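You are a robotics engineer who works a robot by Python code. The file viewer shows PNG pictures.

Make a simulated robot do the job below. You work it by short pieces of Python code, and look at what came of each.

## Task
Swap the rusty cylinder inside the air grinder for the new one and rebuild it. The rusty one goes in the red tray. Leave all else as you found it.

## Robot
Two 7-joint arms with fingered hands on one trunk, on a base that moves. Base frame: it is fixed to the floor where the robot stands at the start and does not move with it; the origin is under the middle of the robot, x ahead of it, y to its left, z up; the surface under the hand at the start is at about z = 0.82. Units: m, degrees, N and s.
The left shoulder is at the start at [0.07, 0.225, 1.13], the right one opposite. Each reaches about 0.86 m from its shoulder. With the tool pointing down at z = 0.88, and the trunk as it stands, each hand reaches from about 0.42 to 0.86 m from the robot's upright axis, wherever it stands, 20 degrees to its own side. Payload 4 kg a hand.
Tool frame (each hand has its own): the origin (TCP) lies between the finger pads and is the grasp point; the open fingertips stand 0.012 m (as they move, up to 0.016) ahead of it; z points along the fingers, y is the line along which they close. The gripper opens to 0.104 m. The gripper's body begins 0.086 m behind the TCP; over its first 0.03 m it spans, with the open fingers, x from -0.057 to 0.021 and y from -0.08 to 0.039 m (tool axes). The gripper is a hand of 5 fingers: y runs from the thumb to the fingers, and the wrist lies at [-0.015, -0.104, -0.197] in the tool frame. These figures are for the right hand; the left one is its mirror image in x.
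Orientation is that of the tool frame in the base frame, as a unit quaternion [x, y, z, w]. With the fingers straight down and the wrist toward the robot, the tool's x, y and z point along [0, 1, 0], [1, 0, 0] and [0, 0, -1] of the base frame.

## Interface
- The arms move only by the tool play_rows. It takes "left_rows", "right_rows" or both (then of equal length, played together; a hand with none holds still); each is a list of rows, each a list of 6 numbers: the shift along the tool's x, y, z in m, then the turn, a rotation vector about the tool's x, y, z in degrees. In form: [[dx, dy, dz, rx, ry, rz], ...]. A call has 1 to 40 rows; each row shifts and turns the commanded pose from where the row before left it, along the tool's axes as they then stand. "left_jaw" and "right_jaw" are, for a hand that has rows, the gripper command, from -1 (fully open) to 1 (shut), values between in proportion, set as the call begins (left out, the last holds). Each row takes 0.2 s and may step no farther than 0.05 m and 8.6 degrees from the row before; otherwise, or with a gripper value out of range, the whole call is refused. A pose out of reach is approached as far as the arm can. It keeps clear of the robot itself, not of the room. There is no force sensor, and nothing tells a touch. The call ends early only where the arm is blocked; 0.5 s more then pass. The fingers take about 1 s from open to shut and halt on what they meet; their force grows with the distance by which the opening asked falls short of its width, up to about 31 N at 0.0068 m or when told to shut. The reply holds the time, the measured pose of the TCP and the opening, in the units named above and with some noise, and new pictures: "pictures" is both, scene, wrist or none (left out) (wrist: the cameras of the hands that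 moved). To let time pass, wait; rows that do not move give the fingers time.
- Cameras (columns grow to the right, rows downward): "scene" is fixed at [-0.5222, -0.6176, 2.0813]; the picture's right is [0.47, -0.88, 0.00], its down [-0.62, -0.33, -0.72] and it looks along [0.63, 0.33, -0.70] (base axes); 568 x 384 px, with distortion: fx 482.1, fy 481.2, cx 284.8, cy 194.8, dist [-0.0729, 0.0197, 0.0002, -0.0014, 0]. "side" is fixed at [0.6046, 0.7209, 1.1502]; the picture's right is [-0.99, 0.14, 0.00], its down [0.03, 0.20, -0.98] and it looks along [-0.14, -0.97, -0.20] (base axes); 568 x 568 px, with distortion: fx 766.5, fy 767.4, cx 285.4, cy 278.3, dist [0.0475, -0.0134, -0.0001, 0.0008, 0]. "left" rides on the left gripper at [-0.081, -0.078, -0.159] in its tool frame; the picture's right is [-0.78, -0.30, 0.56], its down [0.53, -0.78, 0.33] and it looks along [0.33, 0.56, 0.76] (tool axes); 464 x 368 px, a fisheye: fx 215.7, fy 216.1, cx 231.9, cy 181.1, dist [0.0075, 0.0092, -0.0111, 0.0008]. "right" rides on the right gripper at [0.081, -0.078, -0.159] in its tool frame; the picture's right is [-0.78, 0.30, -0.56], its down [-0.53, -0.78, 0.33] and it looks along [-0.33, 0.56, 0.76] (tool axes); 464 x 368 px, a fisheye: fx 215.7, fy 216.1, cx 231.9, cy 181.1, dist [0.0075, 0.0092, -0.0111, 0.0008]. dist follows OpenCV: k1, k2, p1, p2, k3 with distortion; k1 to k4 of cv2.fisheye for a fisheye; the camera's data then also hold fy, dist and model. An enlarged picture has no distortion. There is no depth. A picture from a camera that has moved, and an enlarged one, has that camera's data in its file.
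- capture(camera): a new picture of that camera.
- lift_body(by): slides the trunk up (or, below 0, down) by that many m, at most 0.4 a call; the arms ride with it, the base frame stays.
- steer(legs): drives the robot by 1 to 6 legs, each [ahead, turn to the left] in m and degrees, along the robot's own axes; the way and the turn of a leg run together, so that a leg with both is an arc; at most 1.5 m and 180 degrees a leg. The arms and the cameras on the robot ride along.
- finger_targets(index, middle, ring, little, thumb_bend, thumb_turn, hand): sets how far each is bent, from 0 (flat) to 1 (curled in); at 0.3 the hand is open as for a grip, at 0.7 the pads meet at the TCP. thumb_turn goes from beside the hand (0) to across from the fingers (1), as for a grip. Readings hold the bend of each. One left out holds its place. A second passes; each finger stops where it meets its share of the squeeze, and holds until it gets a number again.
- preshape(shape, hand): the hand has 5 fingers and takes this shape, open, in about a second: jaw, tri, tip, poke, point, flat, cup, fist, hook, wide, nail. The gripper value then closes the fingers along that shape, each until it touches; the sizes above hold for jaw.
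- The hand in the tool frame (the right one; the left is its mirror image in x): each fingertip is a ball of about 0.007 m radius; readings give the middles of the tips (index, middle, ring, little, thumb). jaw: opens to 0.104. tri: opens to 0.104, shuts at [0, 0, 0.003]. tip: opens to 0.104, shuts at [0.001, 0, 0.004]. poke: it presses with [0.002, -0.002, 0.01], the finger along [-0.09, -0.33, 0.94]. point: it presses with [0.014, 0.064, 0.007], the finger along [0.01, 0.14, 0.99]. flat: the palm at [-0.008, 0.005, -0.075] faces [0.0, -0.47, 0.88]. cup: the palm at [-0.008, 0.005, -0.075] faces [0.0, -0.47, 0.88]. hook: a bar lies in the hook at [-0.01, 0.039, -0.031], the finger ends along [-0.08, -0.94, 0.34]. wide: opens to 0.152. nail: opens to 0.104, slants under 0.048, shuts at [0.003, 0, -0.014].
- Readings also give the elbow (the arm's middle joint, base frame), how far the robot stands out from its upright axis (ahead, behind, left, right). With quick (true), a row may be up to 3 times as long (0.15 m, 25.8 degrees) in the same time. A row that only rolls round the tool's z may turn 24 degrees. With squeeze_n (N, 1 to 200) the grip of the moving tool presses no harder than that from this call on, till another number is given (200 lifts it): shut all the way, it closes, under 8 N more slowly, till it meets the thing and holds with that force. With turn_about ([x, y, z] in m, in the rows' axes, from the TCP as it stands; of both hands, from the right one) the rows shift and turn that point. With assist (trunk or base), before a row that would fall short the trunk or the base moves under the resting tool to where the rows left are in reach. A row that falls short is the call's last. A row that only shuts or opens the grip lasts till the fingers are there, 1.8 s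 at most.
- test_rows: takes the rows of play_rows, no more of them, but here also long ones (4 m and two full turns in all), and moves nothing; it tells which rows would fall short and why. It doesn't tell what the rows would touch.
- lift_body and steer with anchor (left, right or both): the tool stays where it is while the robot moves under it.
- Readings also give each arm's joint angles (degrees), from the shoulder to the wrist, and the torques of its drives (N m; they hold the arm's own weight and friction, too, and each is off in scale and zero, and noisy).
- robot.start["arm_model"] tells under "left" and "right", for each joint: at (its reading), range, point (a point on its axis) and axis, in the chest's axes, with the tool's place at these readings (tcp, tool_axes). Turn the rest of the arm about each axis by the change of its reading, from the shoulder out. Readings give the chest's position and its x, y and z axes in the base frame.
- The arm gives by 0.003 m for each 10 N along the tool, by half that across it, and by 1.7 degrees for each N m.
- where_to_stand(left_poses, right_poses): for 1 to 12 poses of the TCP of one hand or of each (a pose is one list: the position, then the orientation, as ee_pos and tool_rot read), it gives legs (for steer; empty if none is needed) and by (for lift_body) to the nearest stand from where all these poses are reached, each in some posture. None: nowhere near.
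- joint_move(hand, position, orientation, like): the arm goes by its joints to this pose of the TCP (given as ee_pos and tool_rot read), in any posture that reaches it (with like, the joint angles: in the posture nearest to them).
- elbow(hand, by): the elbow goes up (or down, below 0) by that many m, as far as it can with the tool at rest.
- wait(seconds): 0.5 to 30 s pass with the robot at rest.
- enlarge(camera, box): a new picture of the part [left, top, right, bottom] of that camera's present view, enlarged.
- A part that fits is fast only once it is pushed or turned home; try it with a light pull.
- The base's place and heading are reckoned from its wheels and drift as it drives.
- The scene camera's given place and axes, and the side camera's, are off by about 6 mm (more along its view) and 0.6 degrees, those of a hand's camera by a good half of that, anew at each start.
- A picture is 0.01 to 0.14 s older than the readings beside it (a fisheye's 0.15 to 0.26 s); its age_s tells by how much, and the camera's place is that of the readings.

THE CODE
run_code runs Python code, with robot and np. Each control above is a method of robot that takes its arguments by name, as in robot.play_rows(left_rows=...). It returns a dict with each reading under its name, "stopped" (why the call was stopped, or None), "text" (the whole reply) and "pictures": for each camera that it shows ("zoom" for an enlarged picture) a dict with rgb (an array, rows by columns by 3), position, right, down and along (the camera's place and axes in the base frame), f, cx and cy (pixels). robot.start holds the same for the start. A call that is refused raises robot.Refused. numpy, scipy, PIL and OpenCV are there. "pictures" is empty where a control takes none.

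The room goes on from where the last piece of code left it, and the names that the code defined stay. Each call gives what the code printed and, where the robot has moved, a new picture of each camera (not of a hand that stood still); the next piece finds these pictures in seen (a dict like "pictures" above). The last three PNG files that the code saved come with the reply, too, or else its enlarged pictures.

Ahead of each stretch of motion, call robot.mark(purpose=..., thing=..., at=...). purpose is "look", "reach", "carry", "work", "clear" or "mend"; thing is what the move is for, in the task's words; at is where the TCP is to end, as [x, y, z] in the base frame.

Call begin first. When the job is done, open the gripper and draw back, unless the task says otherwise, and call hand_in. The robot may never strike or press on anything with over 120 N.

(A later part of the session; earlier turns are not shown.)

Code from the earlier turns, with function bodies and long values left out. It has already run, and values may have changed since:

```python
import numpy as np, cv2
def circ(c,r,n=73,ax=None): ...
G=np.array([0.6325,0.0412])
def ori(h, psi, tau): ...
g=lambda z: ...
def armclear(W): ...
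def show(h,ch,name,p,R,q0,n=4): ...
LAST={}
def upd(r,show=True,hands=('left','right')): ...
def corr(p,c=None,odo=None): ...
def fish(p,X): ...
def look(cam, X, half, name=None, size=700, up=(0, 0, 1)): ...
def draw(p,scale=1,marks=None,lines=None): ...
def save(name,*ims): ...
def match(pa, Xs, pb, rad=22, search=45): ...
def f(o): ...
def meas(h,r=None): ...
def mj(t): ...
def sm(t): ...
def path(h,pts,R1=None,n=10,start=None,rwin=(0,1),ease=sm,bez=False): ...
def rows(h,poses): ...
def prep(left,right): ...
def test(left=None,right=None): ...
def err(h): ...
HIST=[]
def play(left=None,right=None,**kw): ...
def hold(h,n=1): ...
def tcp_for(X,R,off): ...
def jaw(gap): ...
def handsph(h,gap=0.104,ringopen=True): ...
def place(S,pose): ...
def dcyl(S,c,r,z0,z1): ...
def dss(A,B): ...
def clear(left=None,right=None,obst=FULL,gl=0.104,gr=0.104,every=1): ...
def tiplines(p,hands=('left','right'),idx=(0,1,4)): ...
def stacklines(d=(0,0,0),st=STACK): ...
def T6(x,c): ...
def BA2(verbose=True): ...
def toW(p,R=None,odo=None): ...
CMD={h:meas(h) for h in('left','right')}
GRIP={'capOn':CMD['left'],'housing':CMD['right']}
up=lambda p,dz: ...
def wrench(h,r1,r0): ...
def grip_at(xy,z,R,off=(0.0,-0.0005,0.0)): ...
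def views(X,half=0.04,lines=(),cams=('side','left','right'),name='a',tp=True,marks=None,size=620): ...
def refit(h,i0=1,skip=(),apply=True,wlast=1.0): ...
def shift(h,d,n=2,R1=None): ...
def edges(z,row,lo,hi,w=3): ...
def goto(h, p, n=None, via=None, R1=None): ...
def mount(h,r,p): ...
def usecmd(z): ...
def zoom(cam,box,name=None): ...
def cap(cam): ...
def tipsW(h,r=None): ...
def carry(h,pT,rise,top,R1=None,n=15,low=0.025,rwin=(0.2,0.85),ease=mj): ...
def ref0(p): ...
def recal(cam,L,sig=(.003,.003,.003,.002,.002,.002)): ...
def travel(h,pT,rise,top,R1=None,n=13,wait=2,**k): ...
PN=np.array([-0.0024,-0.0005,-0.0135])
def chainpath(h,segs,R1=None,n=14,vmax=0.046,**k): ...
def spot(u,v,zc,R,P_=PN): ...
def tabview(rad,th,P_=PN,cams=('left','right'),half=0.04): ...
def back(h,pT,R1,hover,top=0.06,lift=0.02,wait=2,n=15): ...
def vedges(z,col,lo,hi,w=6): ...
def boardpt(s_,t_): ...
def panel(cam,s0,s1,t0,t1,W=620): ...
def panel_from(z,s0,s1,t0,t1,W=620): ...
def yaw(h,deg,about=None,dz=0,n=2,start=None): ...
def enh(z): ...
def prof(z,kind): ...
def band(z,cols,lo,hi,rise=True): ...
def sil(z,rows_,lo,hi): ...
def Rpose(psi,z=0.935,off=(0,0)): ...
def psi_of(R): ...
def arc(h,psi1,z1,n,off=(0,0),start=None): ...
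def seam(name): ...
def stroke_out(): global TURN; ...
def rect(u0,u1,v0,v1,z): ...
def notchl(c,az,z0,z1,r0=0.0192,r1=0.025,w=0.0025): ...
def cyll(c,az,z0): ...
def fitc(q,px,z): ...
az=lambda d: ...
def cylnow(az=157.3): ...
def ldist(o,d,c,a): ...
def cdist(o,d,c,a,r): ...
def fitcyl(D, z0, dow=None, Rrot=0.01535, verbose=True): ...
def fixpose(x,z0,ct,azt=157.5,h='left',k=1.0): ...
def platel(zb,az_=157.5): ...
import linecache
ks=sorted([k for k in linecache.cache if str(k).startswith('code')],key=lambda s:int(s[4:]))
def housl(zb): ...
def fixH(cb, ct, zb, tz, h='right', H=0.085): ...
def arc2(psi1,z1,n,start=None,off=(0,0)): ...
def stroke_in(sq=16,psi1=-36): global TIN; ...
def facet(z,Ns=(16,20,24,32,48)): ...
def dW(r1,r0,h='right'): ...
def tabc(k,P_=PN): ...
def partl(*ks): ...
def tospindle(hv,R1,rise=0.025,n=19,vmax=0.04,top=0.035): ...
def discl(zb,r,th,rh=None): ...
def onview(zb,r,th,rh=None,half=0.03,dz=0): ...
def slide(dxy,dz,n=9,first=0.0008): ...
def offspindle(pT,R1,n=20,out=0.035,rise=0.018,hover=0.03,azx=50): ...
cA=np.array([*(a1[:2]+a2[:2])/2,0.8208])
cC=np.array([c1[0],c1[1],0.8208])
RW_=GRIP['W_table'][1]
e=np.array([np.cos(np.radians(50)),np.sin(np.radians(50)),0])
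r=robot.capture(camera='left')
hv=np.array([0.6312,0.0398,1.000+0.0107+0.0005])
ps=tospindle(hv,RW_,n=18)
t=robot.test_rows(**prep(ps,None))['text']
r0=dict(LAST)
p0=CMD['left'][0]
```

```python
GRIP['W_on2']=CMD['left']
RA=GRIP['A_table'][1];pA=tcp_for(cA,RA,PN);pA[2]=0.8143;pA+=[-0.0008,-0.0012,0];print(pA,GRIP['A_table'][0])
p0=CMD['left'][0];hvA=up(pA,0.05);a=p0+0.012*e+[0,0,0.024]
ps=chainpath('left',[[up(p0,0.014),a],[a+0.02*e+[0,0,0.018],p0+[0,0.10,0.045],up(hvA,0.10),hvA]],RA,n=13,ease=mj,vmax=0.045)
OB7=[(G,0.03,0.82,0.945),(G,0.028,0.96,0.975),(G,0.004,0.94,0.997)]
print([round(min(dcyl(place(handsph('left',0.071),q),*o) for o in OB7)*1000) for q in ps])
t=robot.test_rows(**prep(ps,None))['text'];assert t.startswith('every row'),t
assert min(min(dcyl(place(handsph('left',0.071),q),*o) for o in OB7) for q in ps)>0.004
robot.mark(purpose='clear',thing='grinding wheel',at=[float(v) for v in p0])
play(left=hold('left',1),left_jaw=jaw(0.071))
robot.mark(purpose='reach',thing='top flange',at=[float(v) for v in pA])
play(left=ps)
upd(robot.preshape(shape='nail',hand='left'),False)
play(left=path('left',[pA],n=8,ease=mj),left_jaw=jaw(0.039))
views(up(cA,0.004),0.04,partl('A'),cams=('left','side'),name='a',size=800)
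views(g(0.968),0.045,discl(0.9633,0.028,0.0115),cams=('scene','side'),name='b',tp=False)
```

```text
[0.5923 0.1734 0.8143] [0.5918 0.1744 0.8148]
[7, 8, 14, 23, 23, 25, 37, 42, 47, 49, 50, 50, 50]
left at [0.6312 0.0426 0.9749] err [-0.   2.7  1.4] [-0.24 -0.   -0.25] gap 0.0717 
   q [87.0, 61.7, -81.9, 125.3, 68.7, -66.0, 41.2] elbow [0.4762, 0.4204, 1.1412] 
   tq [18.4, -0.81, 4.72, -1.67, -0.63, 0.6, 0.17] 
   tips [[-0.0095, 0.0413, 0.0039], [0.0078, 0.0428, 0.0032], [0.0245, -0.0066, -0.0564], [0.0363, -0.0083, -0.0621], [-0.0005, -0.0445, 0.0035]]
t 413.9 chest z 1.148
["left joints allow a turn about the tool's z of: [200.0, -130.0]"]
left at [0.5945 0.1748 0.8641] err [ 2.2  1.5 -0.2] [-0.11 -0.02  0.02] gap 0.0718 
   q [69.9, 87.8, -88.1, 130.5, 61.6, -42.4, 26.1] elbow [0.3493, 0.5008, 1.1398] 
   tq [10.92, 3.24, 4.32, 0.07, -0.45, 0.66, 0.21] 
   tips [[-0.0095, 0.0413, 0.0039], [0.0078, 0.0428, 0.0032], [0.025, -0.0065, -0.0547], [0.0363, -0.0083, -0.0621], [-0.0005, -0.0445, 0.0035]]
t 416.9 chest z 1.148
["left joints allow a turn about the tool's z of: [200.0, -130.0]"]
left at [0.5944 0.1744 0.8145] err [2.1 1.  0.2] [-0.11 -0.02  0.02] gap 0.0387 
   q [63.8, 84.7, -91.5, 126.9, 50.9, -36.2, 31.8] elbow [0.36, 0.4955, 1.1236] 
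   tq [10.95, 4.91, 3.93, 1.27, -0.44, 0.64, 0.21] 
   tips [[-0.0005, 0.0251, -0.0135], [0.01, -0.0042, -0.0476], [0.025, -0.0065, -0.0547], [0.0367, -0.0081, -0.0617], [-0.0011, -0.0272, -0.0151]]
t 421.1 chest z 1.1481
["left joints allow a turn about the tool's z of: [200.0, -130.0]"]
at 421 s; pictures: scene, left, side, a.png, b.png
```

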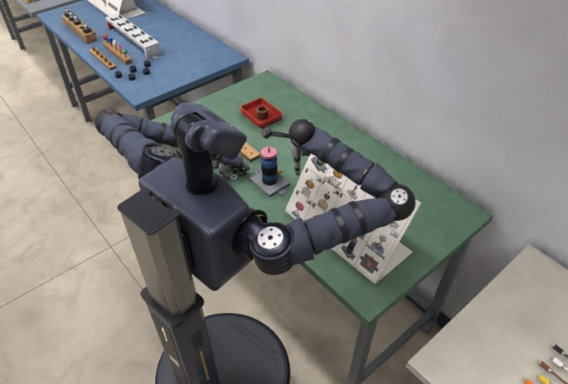

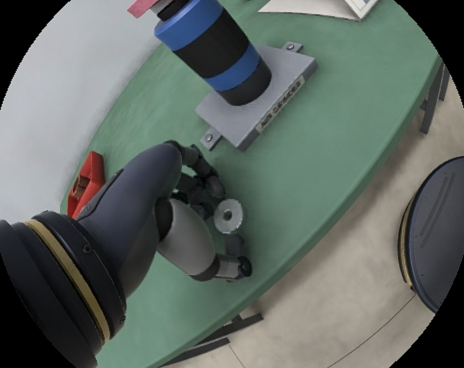

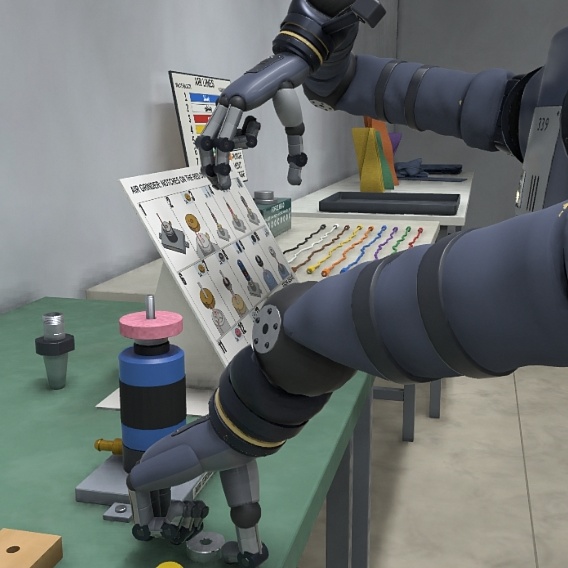

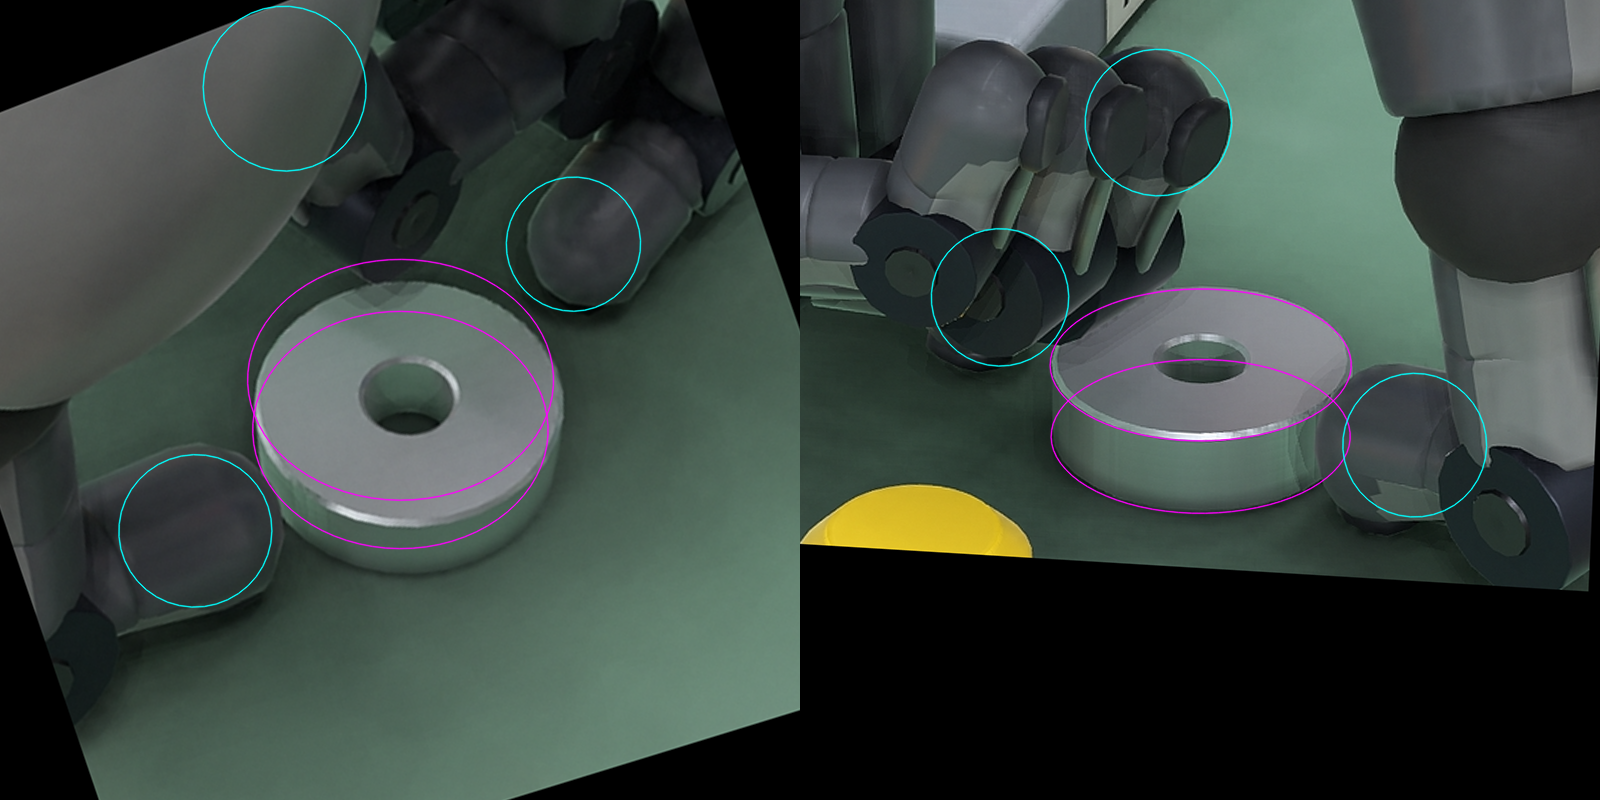

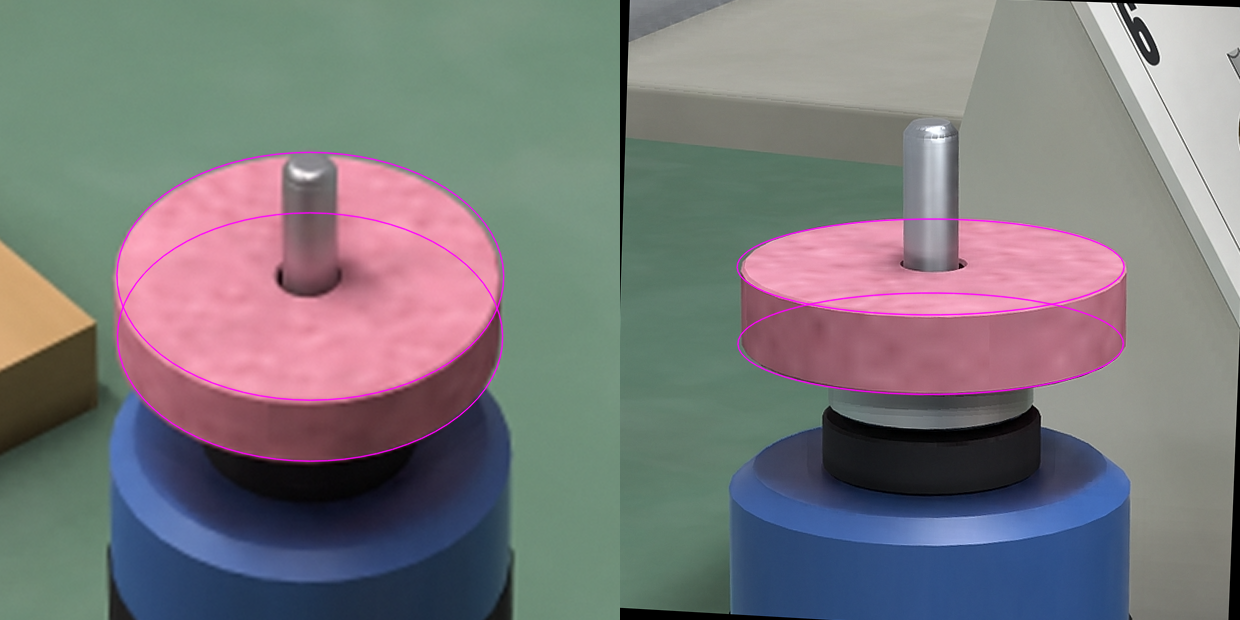

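```python
play(left=hold('left',1),left_jaw=1,squeeze_n=12)
GRIP['A_pick']=CMD['left']
pb=look('left',up(cA,0.004),0.04,size=700);save('c',draw(pb,lines=partl('A')))
assert 0.021<LAST['left_finger_gap']<0.0265
hv=np.array([G[0]+pA[0]-cA[0]+0.0006,G[1]+pA[1]-cA[1]-0.0003,0.9925]);print(hv)
ps=tospindle(hv,RA,n=17,rise=0.03)
print(np.round([p for p,R in ps[-9:]],4))
t=robot.test_rows(**prep(ps,None))['text'];assert t.startswith('every row'),t
robot.mark(purpose='carry',thing='top flange',at=[float(hv[0]),float(hv[1]),0.968])
play(left=ps)
views(g(0.999),0.03,discl(0.999,0.015,0.0083,0.0048),cams=('side','scene'),name='a',tp=False,size=900)
```

```text
left at [0.5941 0.1744 0.8142] err [ 1.8  1.  -0.1] [-0.06  0.13  0.02] gap 0.0249 
   q [63.7, 84.7, -91.5, 126.9, 50.9, -36.2, 31.8] elbow [0.36, 0.4955, 1.1236] 
   tq [11.59, 5.07, 4.27, 0.91, -0.4, 0.65, 0.17] 
   tips [[-0.0019, 0.0201, -0.0137], [0.0088, -0.003, -0.0526], [0.0255, -0.0076, -0.06], [0.0357, -0.0079, -0.0669], [-0.0017, -0.0215, -0.0153]]
t 422.4 chest z 1.148
["left joints allow a turn about the tool's z of: [200.0, -130.0]"]
[0.6342 0.0413 0.9925]
[[0.6033 0.1386 0.9659]
 [0.6098 0.1184 0.988 ]
 [0.6169 0.0958 1.0032]
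 [0.6239 0.0739 1.0106]
 [0.6296 0.0558 1.0103]
 [0.6331 0.0449 1.0035]
 [0.6341 0.0416 0.9964]
 [0.6342 0.0413 0.993 ]
 [0.6342 0.0413 0.9925]]
left at [0.6341 0.0417 0.9921] err [-0.1  0.4 -0.4] [-0.11  0.23  0.02] gap 0.0243 
   q [89.9, 61.4, -81.3, 124.2, 72.1, -68.0, 39.8] elbow [0.4774, 0.4197, 1.1478] 
   tq [19.33, -1.5, 5.06, -2.24, -0.52, 0.61, 0.13] 
   tips [[-0.0019, 0.0201, -0.0137], [0.0092, -0.0022, -0.0583], [0.025, -0.0039, -0.0663], [0.0369, -0.0047, -0.0709], [-0.0018, -0.0199, -0.0146]]
t 426.2 chest z 1.1461
["left joints allow a turn about the tool's z of: [200.0, -150.0]"]
at 426 s; pictures: scene, left, side, c.png, a.png
```

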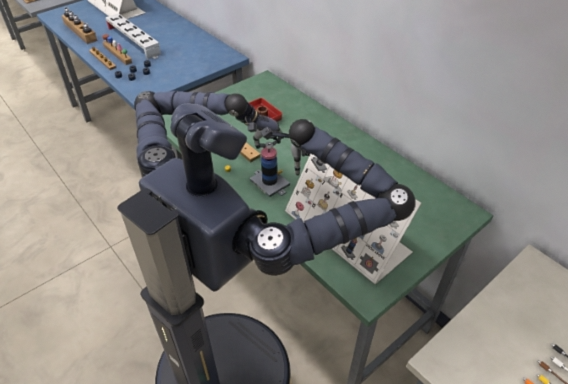

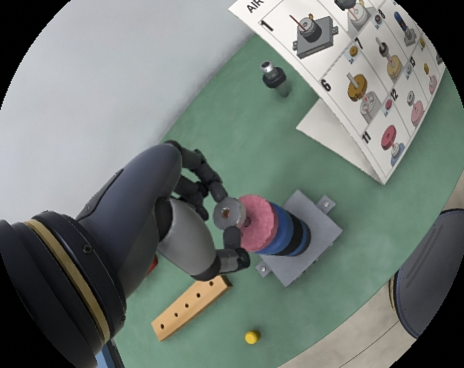

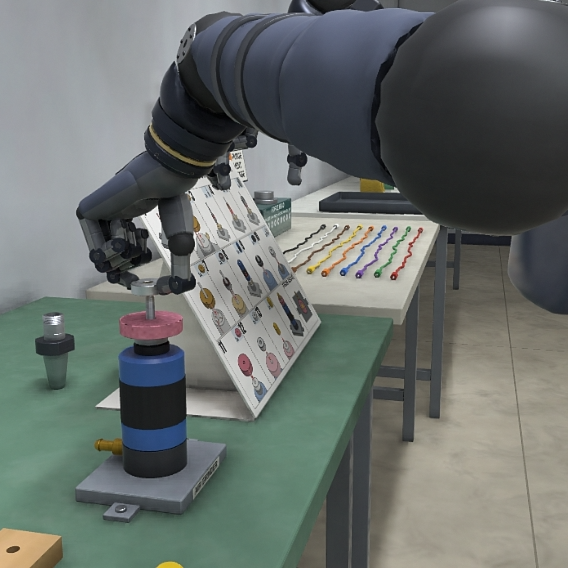

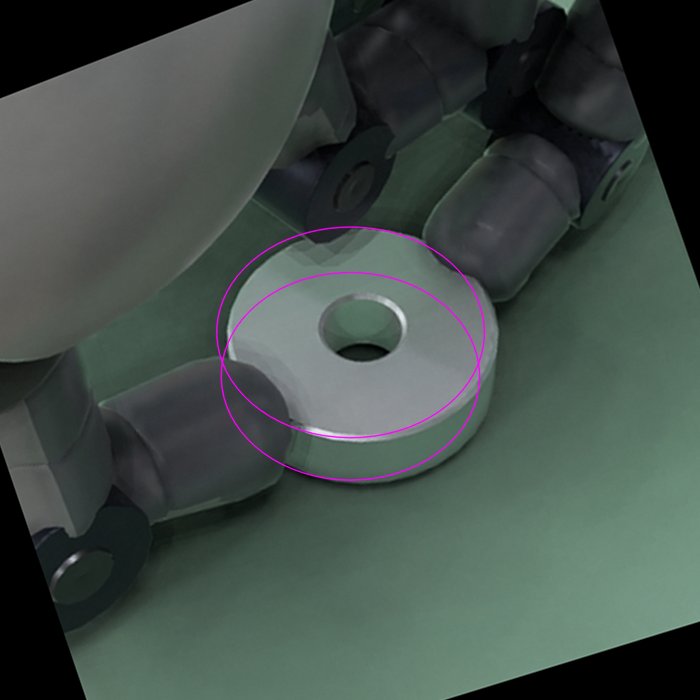

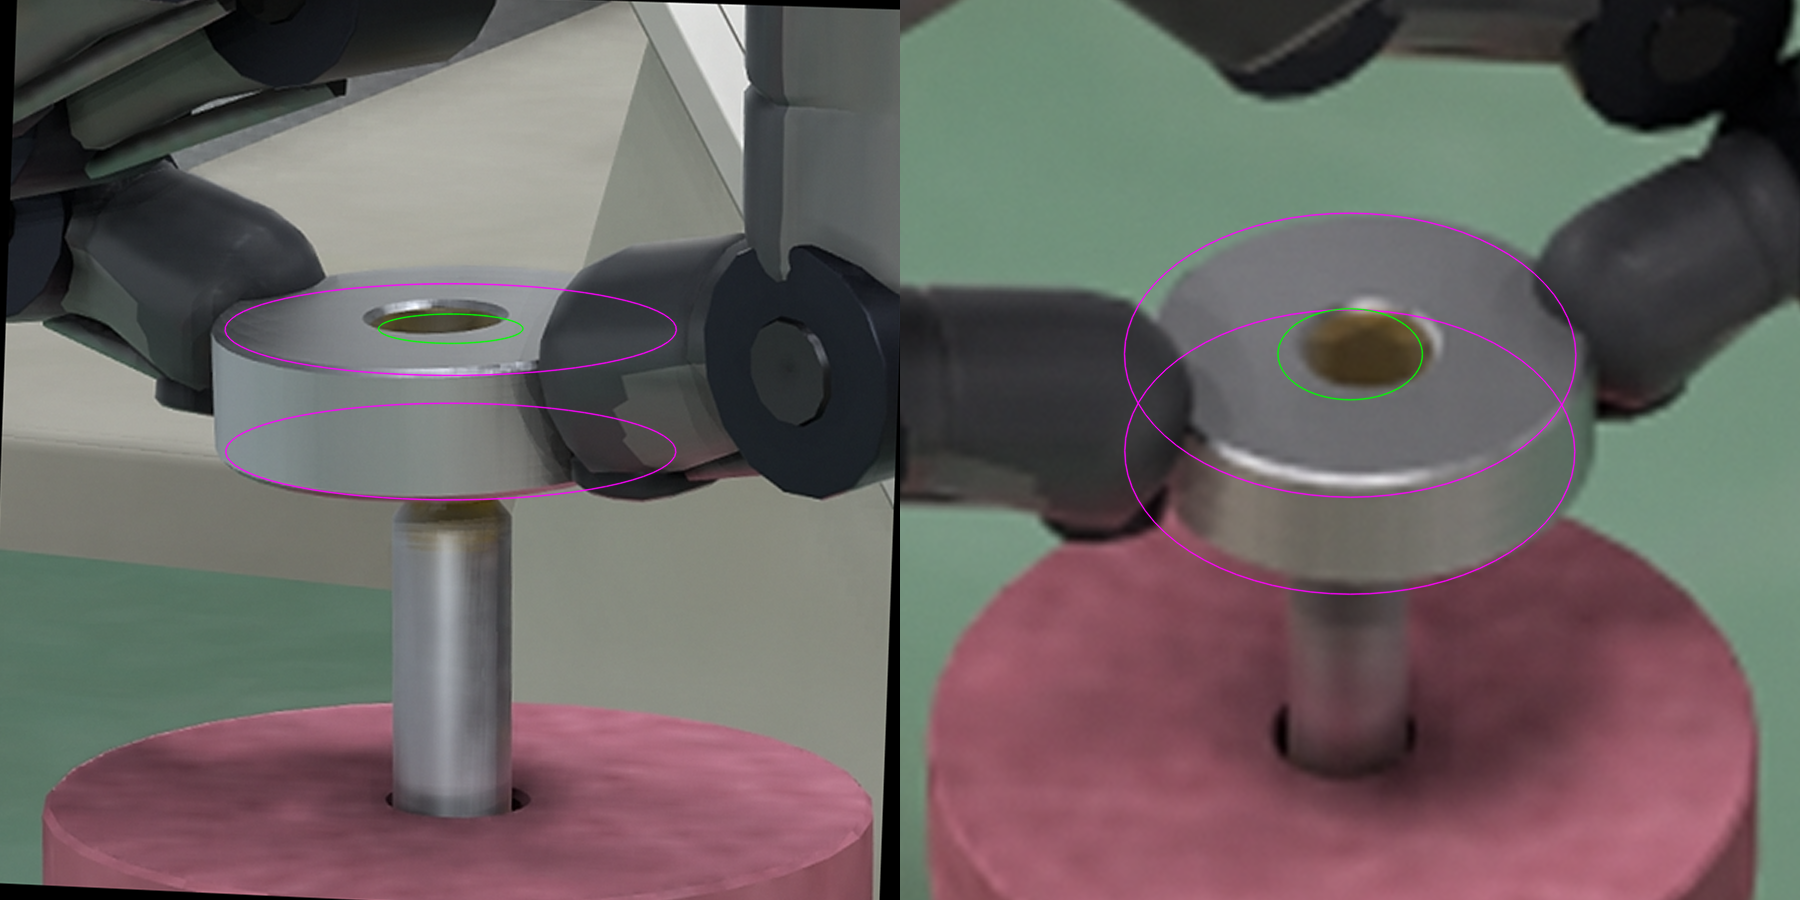

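```python
r0=dict(LAST)
play(left=slide((-0.9,0.9),-0.0243,7,first=0.0005));print(wrench('left',LAST,r0))
views(g(0.98),0.032,discl(0.9752,0.015,0.0083,0.0048),cams=('side','scene'),name='a',tp=False,size=800)
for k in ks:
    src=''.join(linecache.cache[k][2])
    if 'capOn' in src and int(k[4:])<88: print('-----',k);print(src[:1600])
print([(round(l['time_s'],1),np.round(c_['left'][0],4).tolist(),l['left_shape'],l['left_finger_gap']) for c_,l in HIST[:10]])
```

```text
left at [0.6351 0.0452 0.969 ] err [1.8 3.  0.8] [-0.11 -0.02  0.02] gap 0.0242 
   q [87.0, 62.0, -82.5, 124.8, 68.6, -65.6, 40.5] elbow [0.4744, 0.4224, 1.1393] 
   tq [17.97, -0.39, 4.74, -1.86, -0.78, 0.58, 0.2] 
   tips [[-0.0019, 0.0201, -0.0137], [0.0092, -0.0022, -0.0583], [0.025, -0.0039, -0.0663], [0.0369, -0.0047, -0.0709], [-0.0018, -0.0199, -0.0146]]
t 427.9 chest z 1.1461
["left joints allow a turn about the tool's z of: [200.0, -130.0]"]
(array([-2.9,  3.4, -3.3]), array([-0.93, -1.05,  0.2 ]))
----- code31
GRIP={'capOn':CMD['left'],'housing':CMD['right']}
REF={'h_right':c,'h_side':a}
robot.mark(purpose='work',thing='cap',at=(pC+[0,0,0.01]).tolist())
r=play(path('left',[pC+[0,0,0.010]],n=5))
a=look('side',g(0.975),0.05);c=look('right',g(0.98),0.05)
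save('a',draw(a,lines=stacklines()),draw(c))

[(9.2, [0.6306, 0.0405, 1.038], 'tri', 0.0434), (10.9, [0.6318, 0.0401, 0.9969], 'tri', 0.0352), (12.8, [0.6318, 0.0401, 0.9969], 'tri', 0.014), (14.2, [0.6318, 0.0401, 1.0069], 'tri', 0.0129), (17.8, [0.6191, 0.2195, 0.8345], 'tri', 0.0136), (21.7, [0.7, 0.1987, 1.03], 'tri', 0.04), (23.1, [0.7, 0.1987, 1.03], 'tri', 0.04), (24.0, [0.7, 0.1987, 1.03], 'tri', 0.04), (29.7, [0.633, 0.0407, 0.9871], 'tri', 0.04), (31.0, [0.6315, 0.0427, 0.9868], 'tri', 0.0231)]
at 428 s; pictures: scene, left, side, a.png
```

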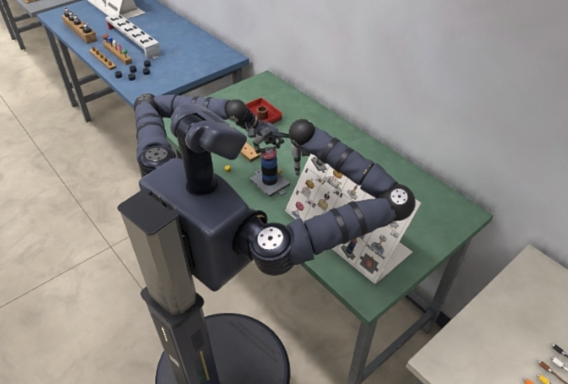

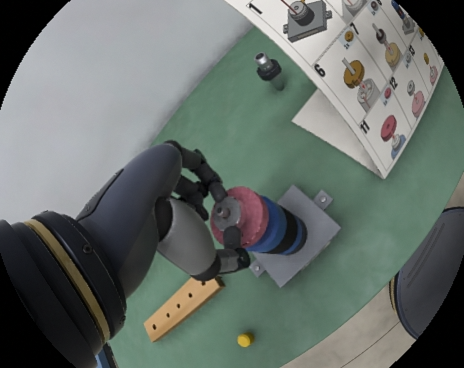

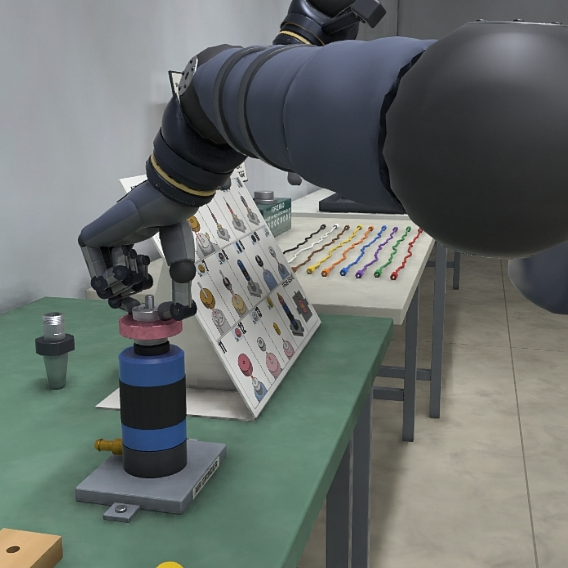

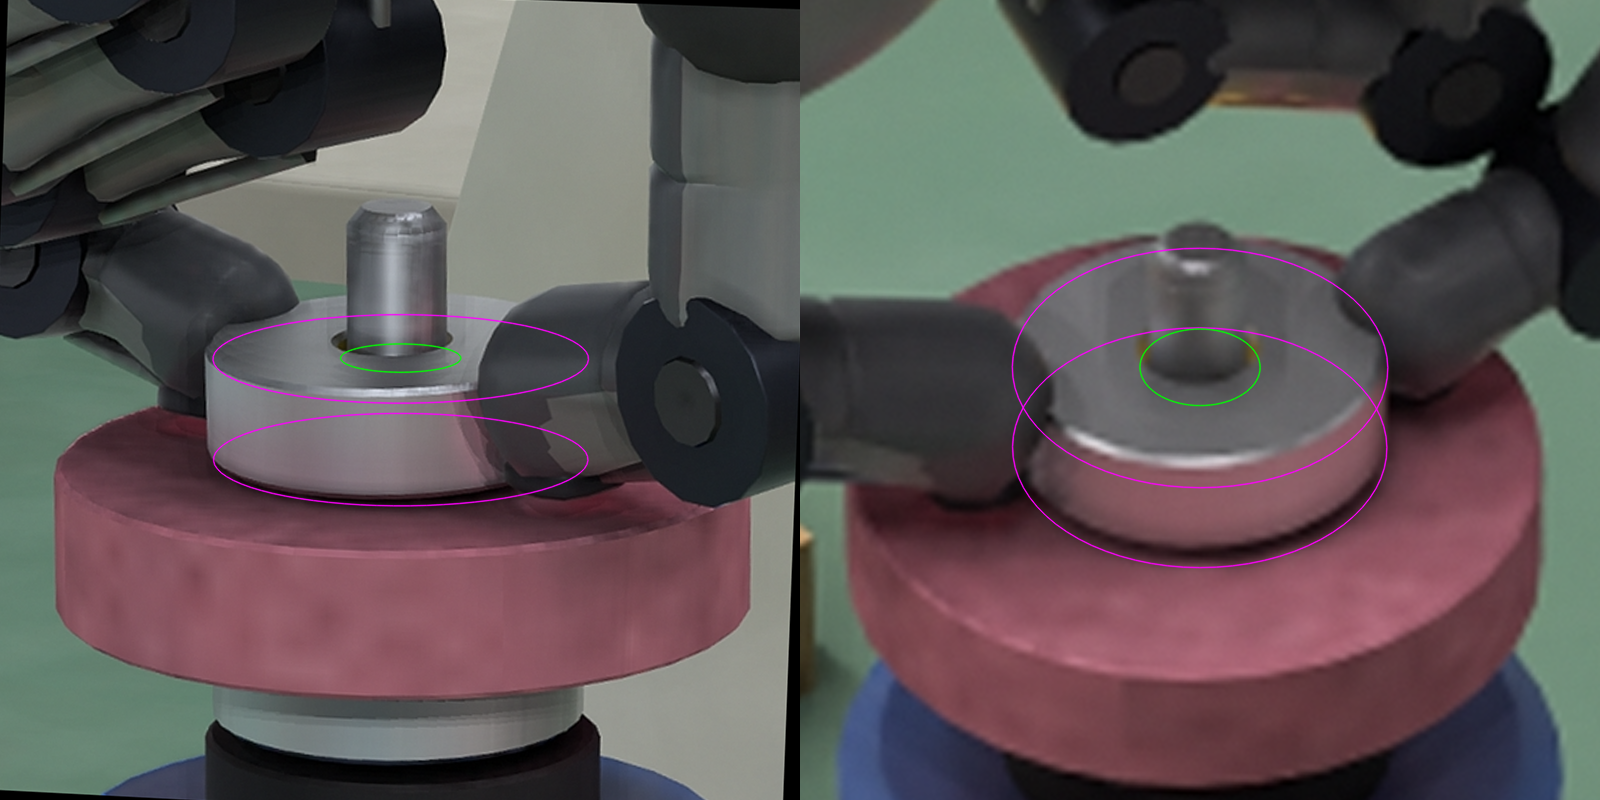

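```python
GRIP['A_on2']=CMD['left']
RC2=ori('left',-40,0);pCp=tcp_for(cC,RC2,[0,-0.0015,0]);pCp[2]=0.8356;pCp+=[-0.0015,-0.0013,0];print(pCp,cC)
p0=CMD['left'][0];hvC=up(pCp,0.045);a=p0+0.02*e+[0,0,0.018]
ps=chainpath('left',[[p0+0.002*e+[0,0,0.012],a],[a+0.03*e+[0,0,0.008],p0+[0,0.14,0.03],up(hvC,0.08),hvC]],RC2,n=13,ease=mj,vmax=0.045)
print(np.round([p for p,R in ps],4))
t=robot.test_rows(**prep(ps,None))['text'];assert t.startswith('every row'),t
robot.mark(purpose='clear',thing='top flange',at=[float(v) for v in p0])
play(left=hold('left',1),left_jaw=jaw(0.040))
robot.mark(purpose='reach',thing='yellow cap',at=[float(v) for v in pCp])
play(left=ps)
upd(robot.preshape(shape='tri',hand='left'),False)
play(left=path('left',[pCp],n=7,ease=mj),left_jaw=jaw(0.036))
views(up(cC,0.01),0.04,partl('C'),cams=('left','scene'),name='a',size=800)
views(g(0.98),0.035,discl(0.9752,0.015,0.0083),cams=('scene','side'),name='b',tp=False)
```

```text
[0.6187 0.2173 0.8356] [0.6191 0.2195 0.8208]
[[0.6335 0.0423 0.9692]
 [0.6351 0.0443 0.975 ]
 [0.6424 0.0529 0.9838]
 [0.6513 0.0729 0.9893]
 [0.65   0.1033 0.9904]
 [0.6433 0.138  0.9863]
 [0.6341 0.1719 0.9741]
 [0.6257 0.1981 0.9519]
 [0.6209 0.2116 0.925 ]
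 [0.6192 0.2161 0.9024]
 [0.6188 0.2172 0.888 ]
 [0.6187 0.2173 0.8817]
 [0.6187 0.2173 0.8806]]
left at [0.6352 0.0455 0.969 ] err [1.9 3.3 0.8] [-0.11  0.23  0.02] gap 0.04 
   q [87.0, 62.0, -82.5, 124.8, 68.6, -65.7, 40.5] elbow [0.4744, 0.4236, 1.1408] 
   tq [18.28, -1.01, 4.87, -1.59, -0.62, 0.6, 0.17] 
   tips [[-0.0007, 0.0271, -0.0146], [0.0087, -0.0035, -0.0479], [0.0248, -0.0058, -0.0574], [0.0363, -0.0082, -0.0628], [-0.0008, -0.0278, -0.0151]]
t 429.4 chest z 1.1461
["left joints allow a turn about the tool's z of: [200.0, -130.0]"]
left at [0.6201 0.2205 0.8806] err [1.4 3.2 0. ] [ 0.18  0.19 -0.15] gap 0.0403 
   q [72.6, 91.7, -86.7, 123.8, 76.7, -41.7, 9.5] elbow [0.3287, 0.5089, 1.1446] 
   tq [10.29, 2.85, 4.46, -0.91, -0.32, 0.77, 0.23] 
   tips [[-0.0007, 0.0271, -0.0146], [0.0087, -0.0035, -0.0479], [0.0249, -0.0075, -0.0563], [0.036, -0.0081, -0.0629], [-0.0008, -0.0278, -0.0151]]
t 432.3 chest z 1.1461
["left joints allow a turn about the tool's z of: [190.0, -140.0]"]
left at [0.62   0.2207 0.8357] err [1.3 3.5 0.1] [ 0.18  0.19 -0.15] gap 0.0377 
   q [67.6, 89.2, -90.1, 121.2, 69.7, -34.8, 12.6] elbow [0.3384, 0.5046, 1.138] 
   tq [11.27, 4.97, 4.55, 0.26, -0.27, 0.69, 0.18] 
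   tips [[-0.0082, 0.0252, 0.0047], [0.0092, 0.0253, 0.0025], [0.0249, -0.0075, -0.0563], [0.036, -0.0081, -0.0629], [-0.0002, -0.0253, 0.0034]]
t 435.0 chest z 1.1461
["left joints allow a turn about the tool's z of: [190.0, -140.0]"]
at 435 s; pictures: scene, left, side, a.png, b.png
```

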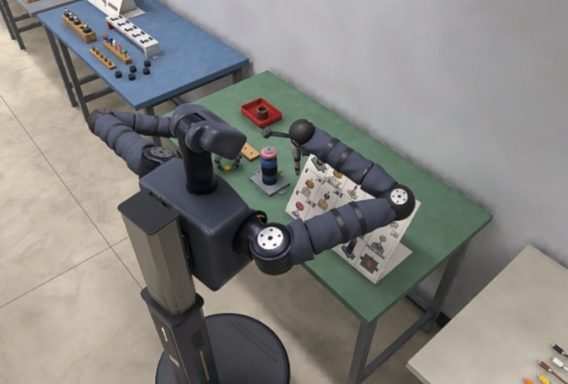

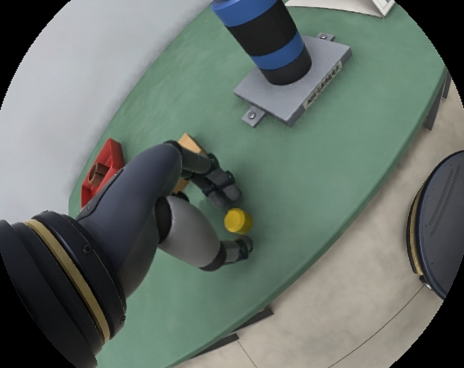

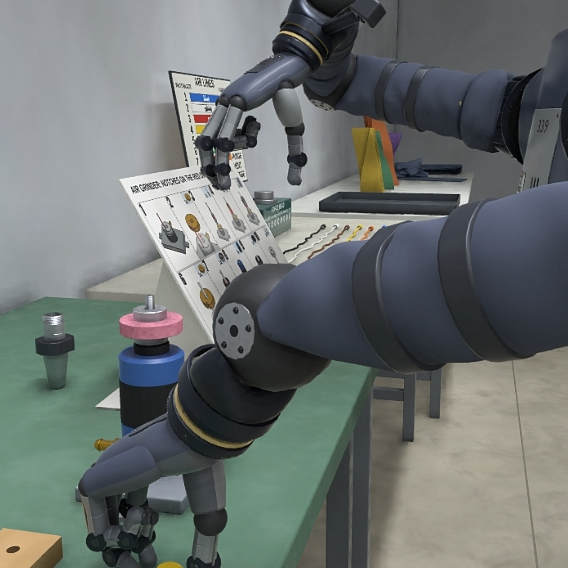

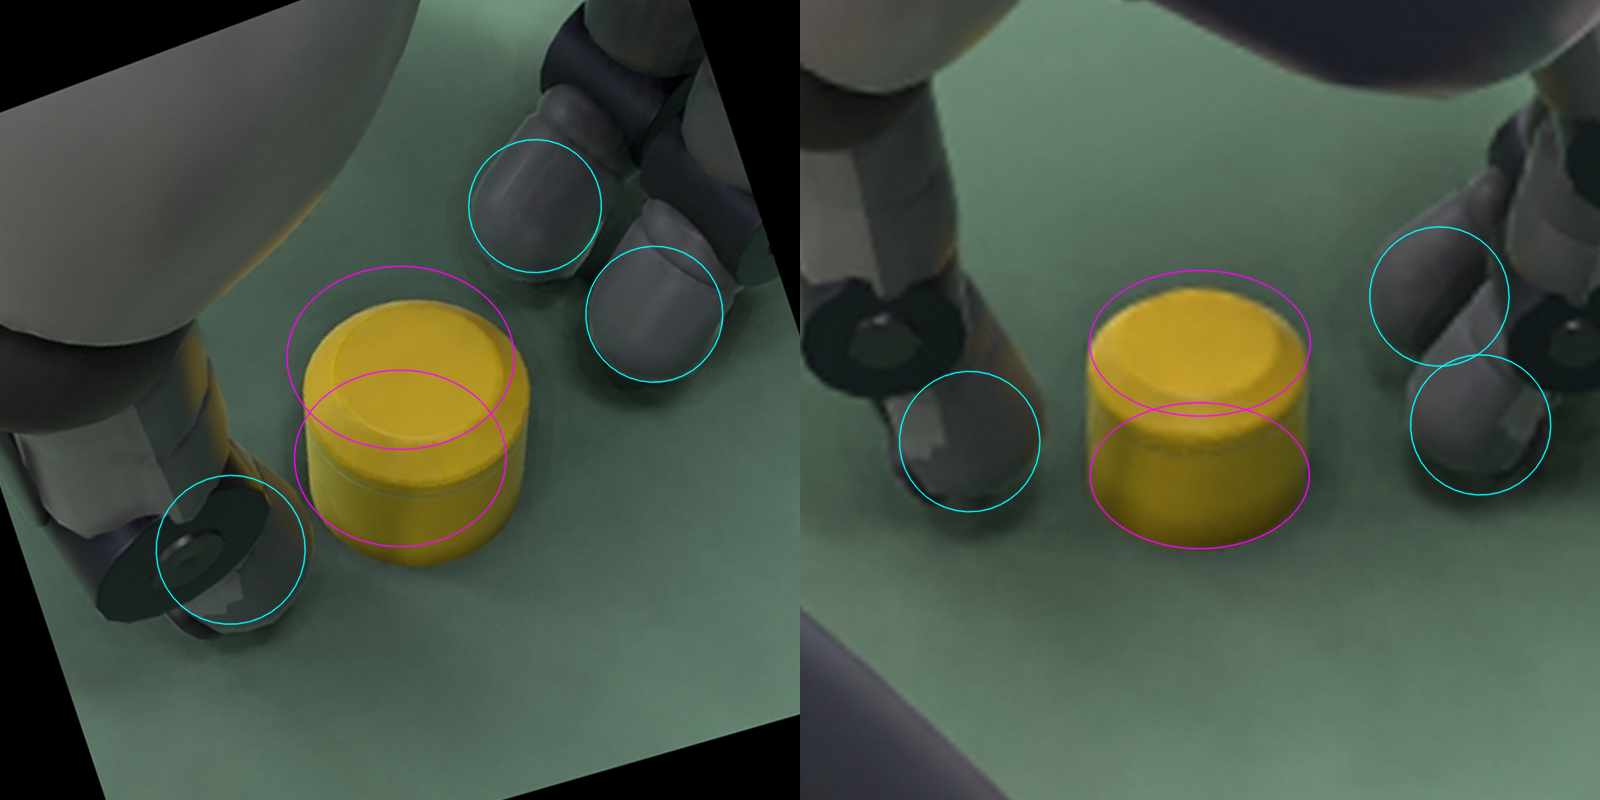

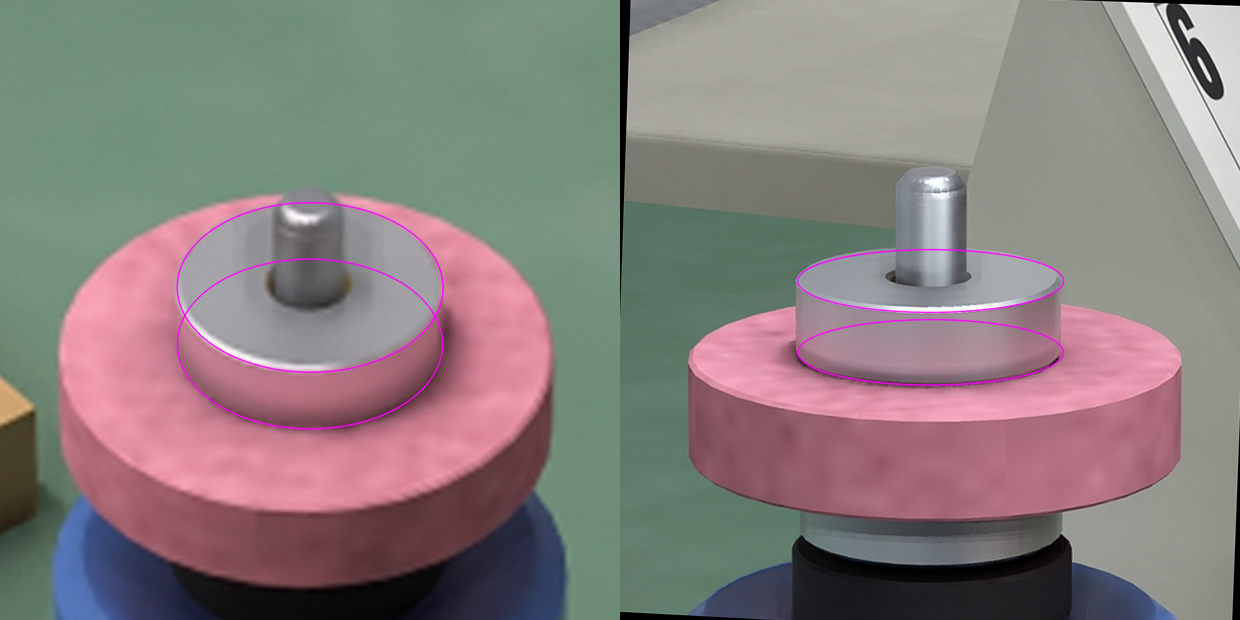

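```python
play(left=hold('left',1),left_jaw=1,squeeze_n=25)
GRIP['C_pick']=CMD['left']
views(up(cC,0.01),0.035,partl('C'),cams=('left','scene'),name='a',size=800,tp=False)
```

```text
left at [0.62   0.2208 0.8359] err [1.3 3.6 0.3] [ 0.18  0.19 -0.15] gap 0.0184 
   q [67.7, 89.3, -90.1, 121.2, 69.7, -34.8, 12.6] elbow [0.3384, 0.5046, 1.138] 
   tq [11.0, 4.79, 4.55, -0.04, -0.27, 0.72, 0.18] 
   tips [[-0.0077, 0.0143, 0.0029], [0.0085, 0.0134, 0.0036], [0.0256, -0.0072, -0.0581], [0.0363, -0.0076, -0.0644], [-0.001, -0.0141, 0.0028]]
t 436.5 chest z 1.1461
["left joints allow a turn about the tool's z of: [190.0, -140.0]"]
at 437 s; pictures: scene, left, side, a.png
```

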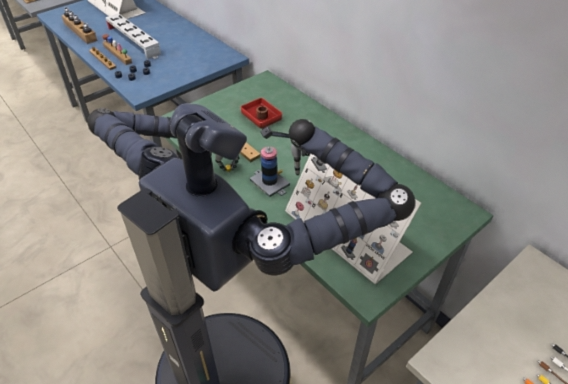

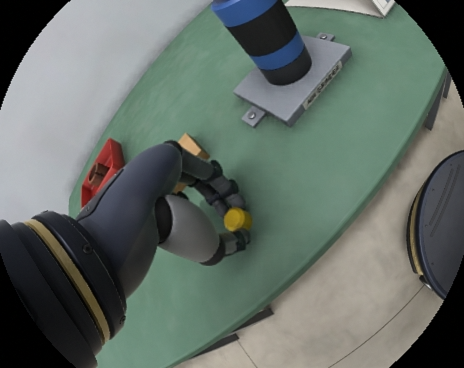

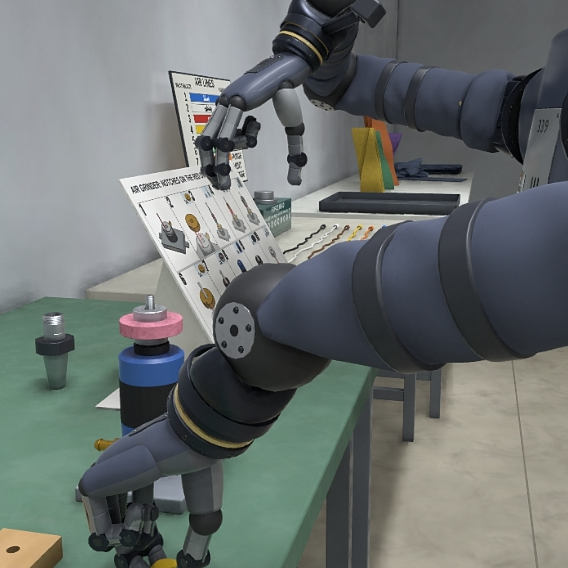

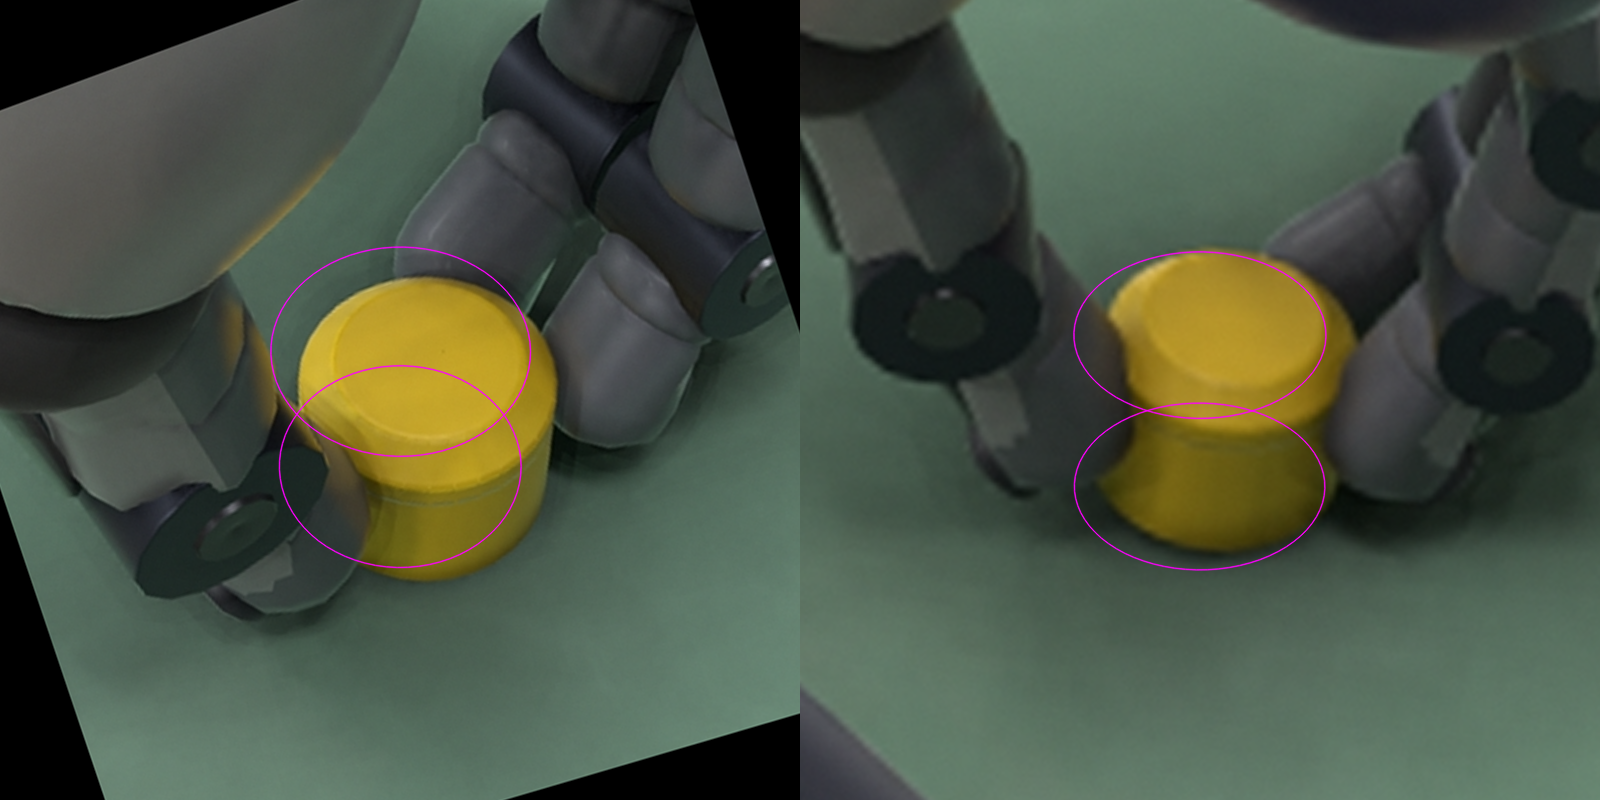

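```python
hv=np.array([0.6310,0.0402,1.0145])
ps=hold('left',1)+tospindle(hv,RC2,n=17,rise=0.03)
t=robot.test_rows(**prep(ps,None))['text'];assert t.startswith('every row'),t
robot.mark(purpose='carry',thing='yellow cap',at=[0.631,0.0402,0.998])
play(left=ps)
Sd=look('side',g(1.003),0.025,size=900);Sc=look('scene',g(1.003),0.025,size=900)
L=discl(1.000,0.011,0.015)+[(circ(g(1.0177),0.008),(0,255,0))]
save('a',draw(Sd,lines=L),draw(Sc,lines=L))
views(g(1.003),0.025,L,cams=('left','right'),name='b',tp=False,size=750)
```

```text
left at [0.6332 0.0424 1.0141] err [ 2.2  2.2 -0.4] [-0.24 -0.26 -0.3 ] gap 0.015 
   q [92.2, 61.3, -79.7, 124.2, 75.0, -69.9, 39.5] elbow [0.477, 0.4183, 1.1587] 
   tq [17.98, -1.22, 4.76, -2.34, -0.72, 0.66, 0.14] 
   tips [[-0.0077, 0.0143, 0.0029], [0.0097, 0.0128, 0.0022], [0.025, -0.0048, -0.0653], [0.0371, -0.0057, -0.0693], [0.0007, -0.0129, 0.0017]]
t 440.5 chest z 1.1485
["left joints allow a turn about the tool's z of: [200.0, -160.0]"]
at 441 s; pictures: scene, left, side, a.png, b.png
```

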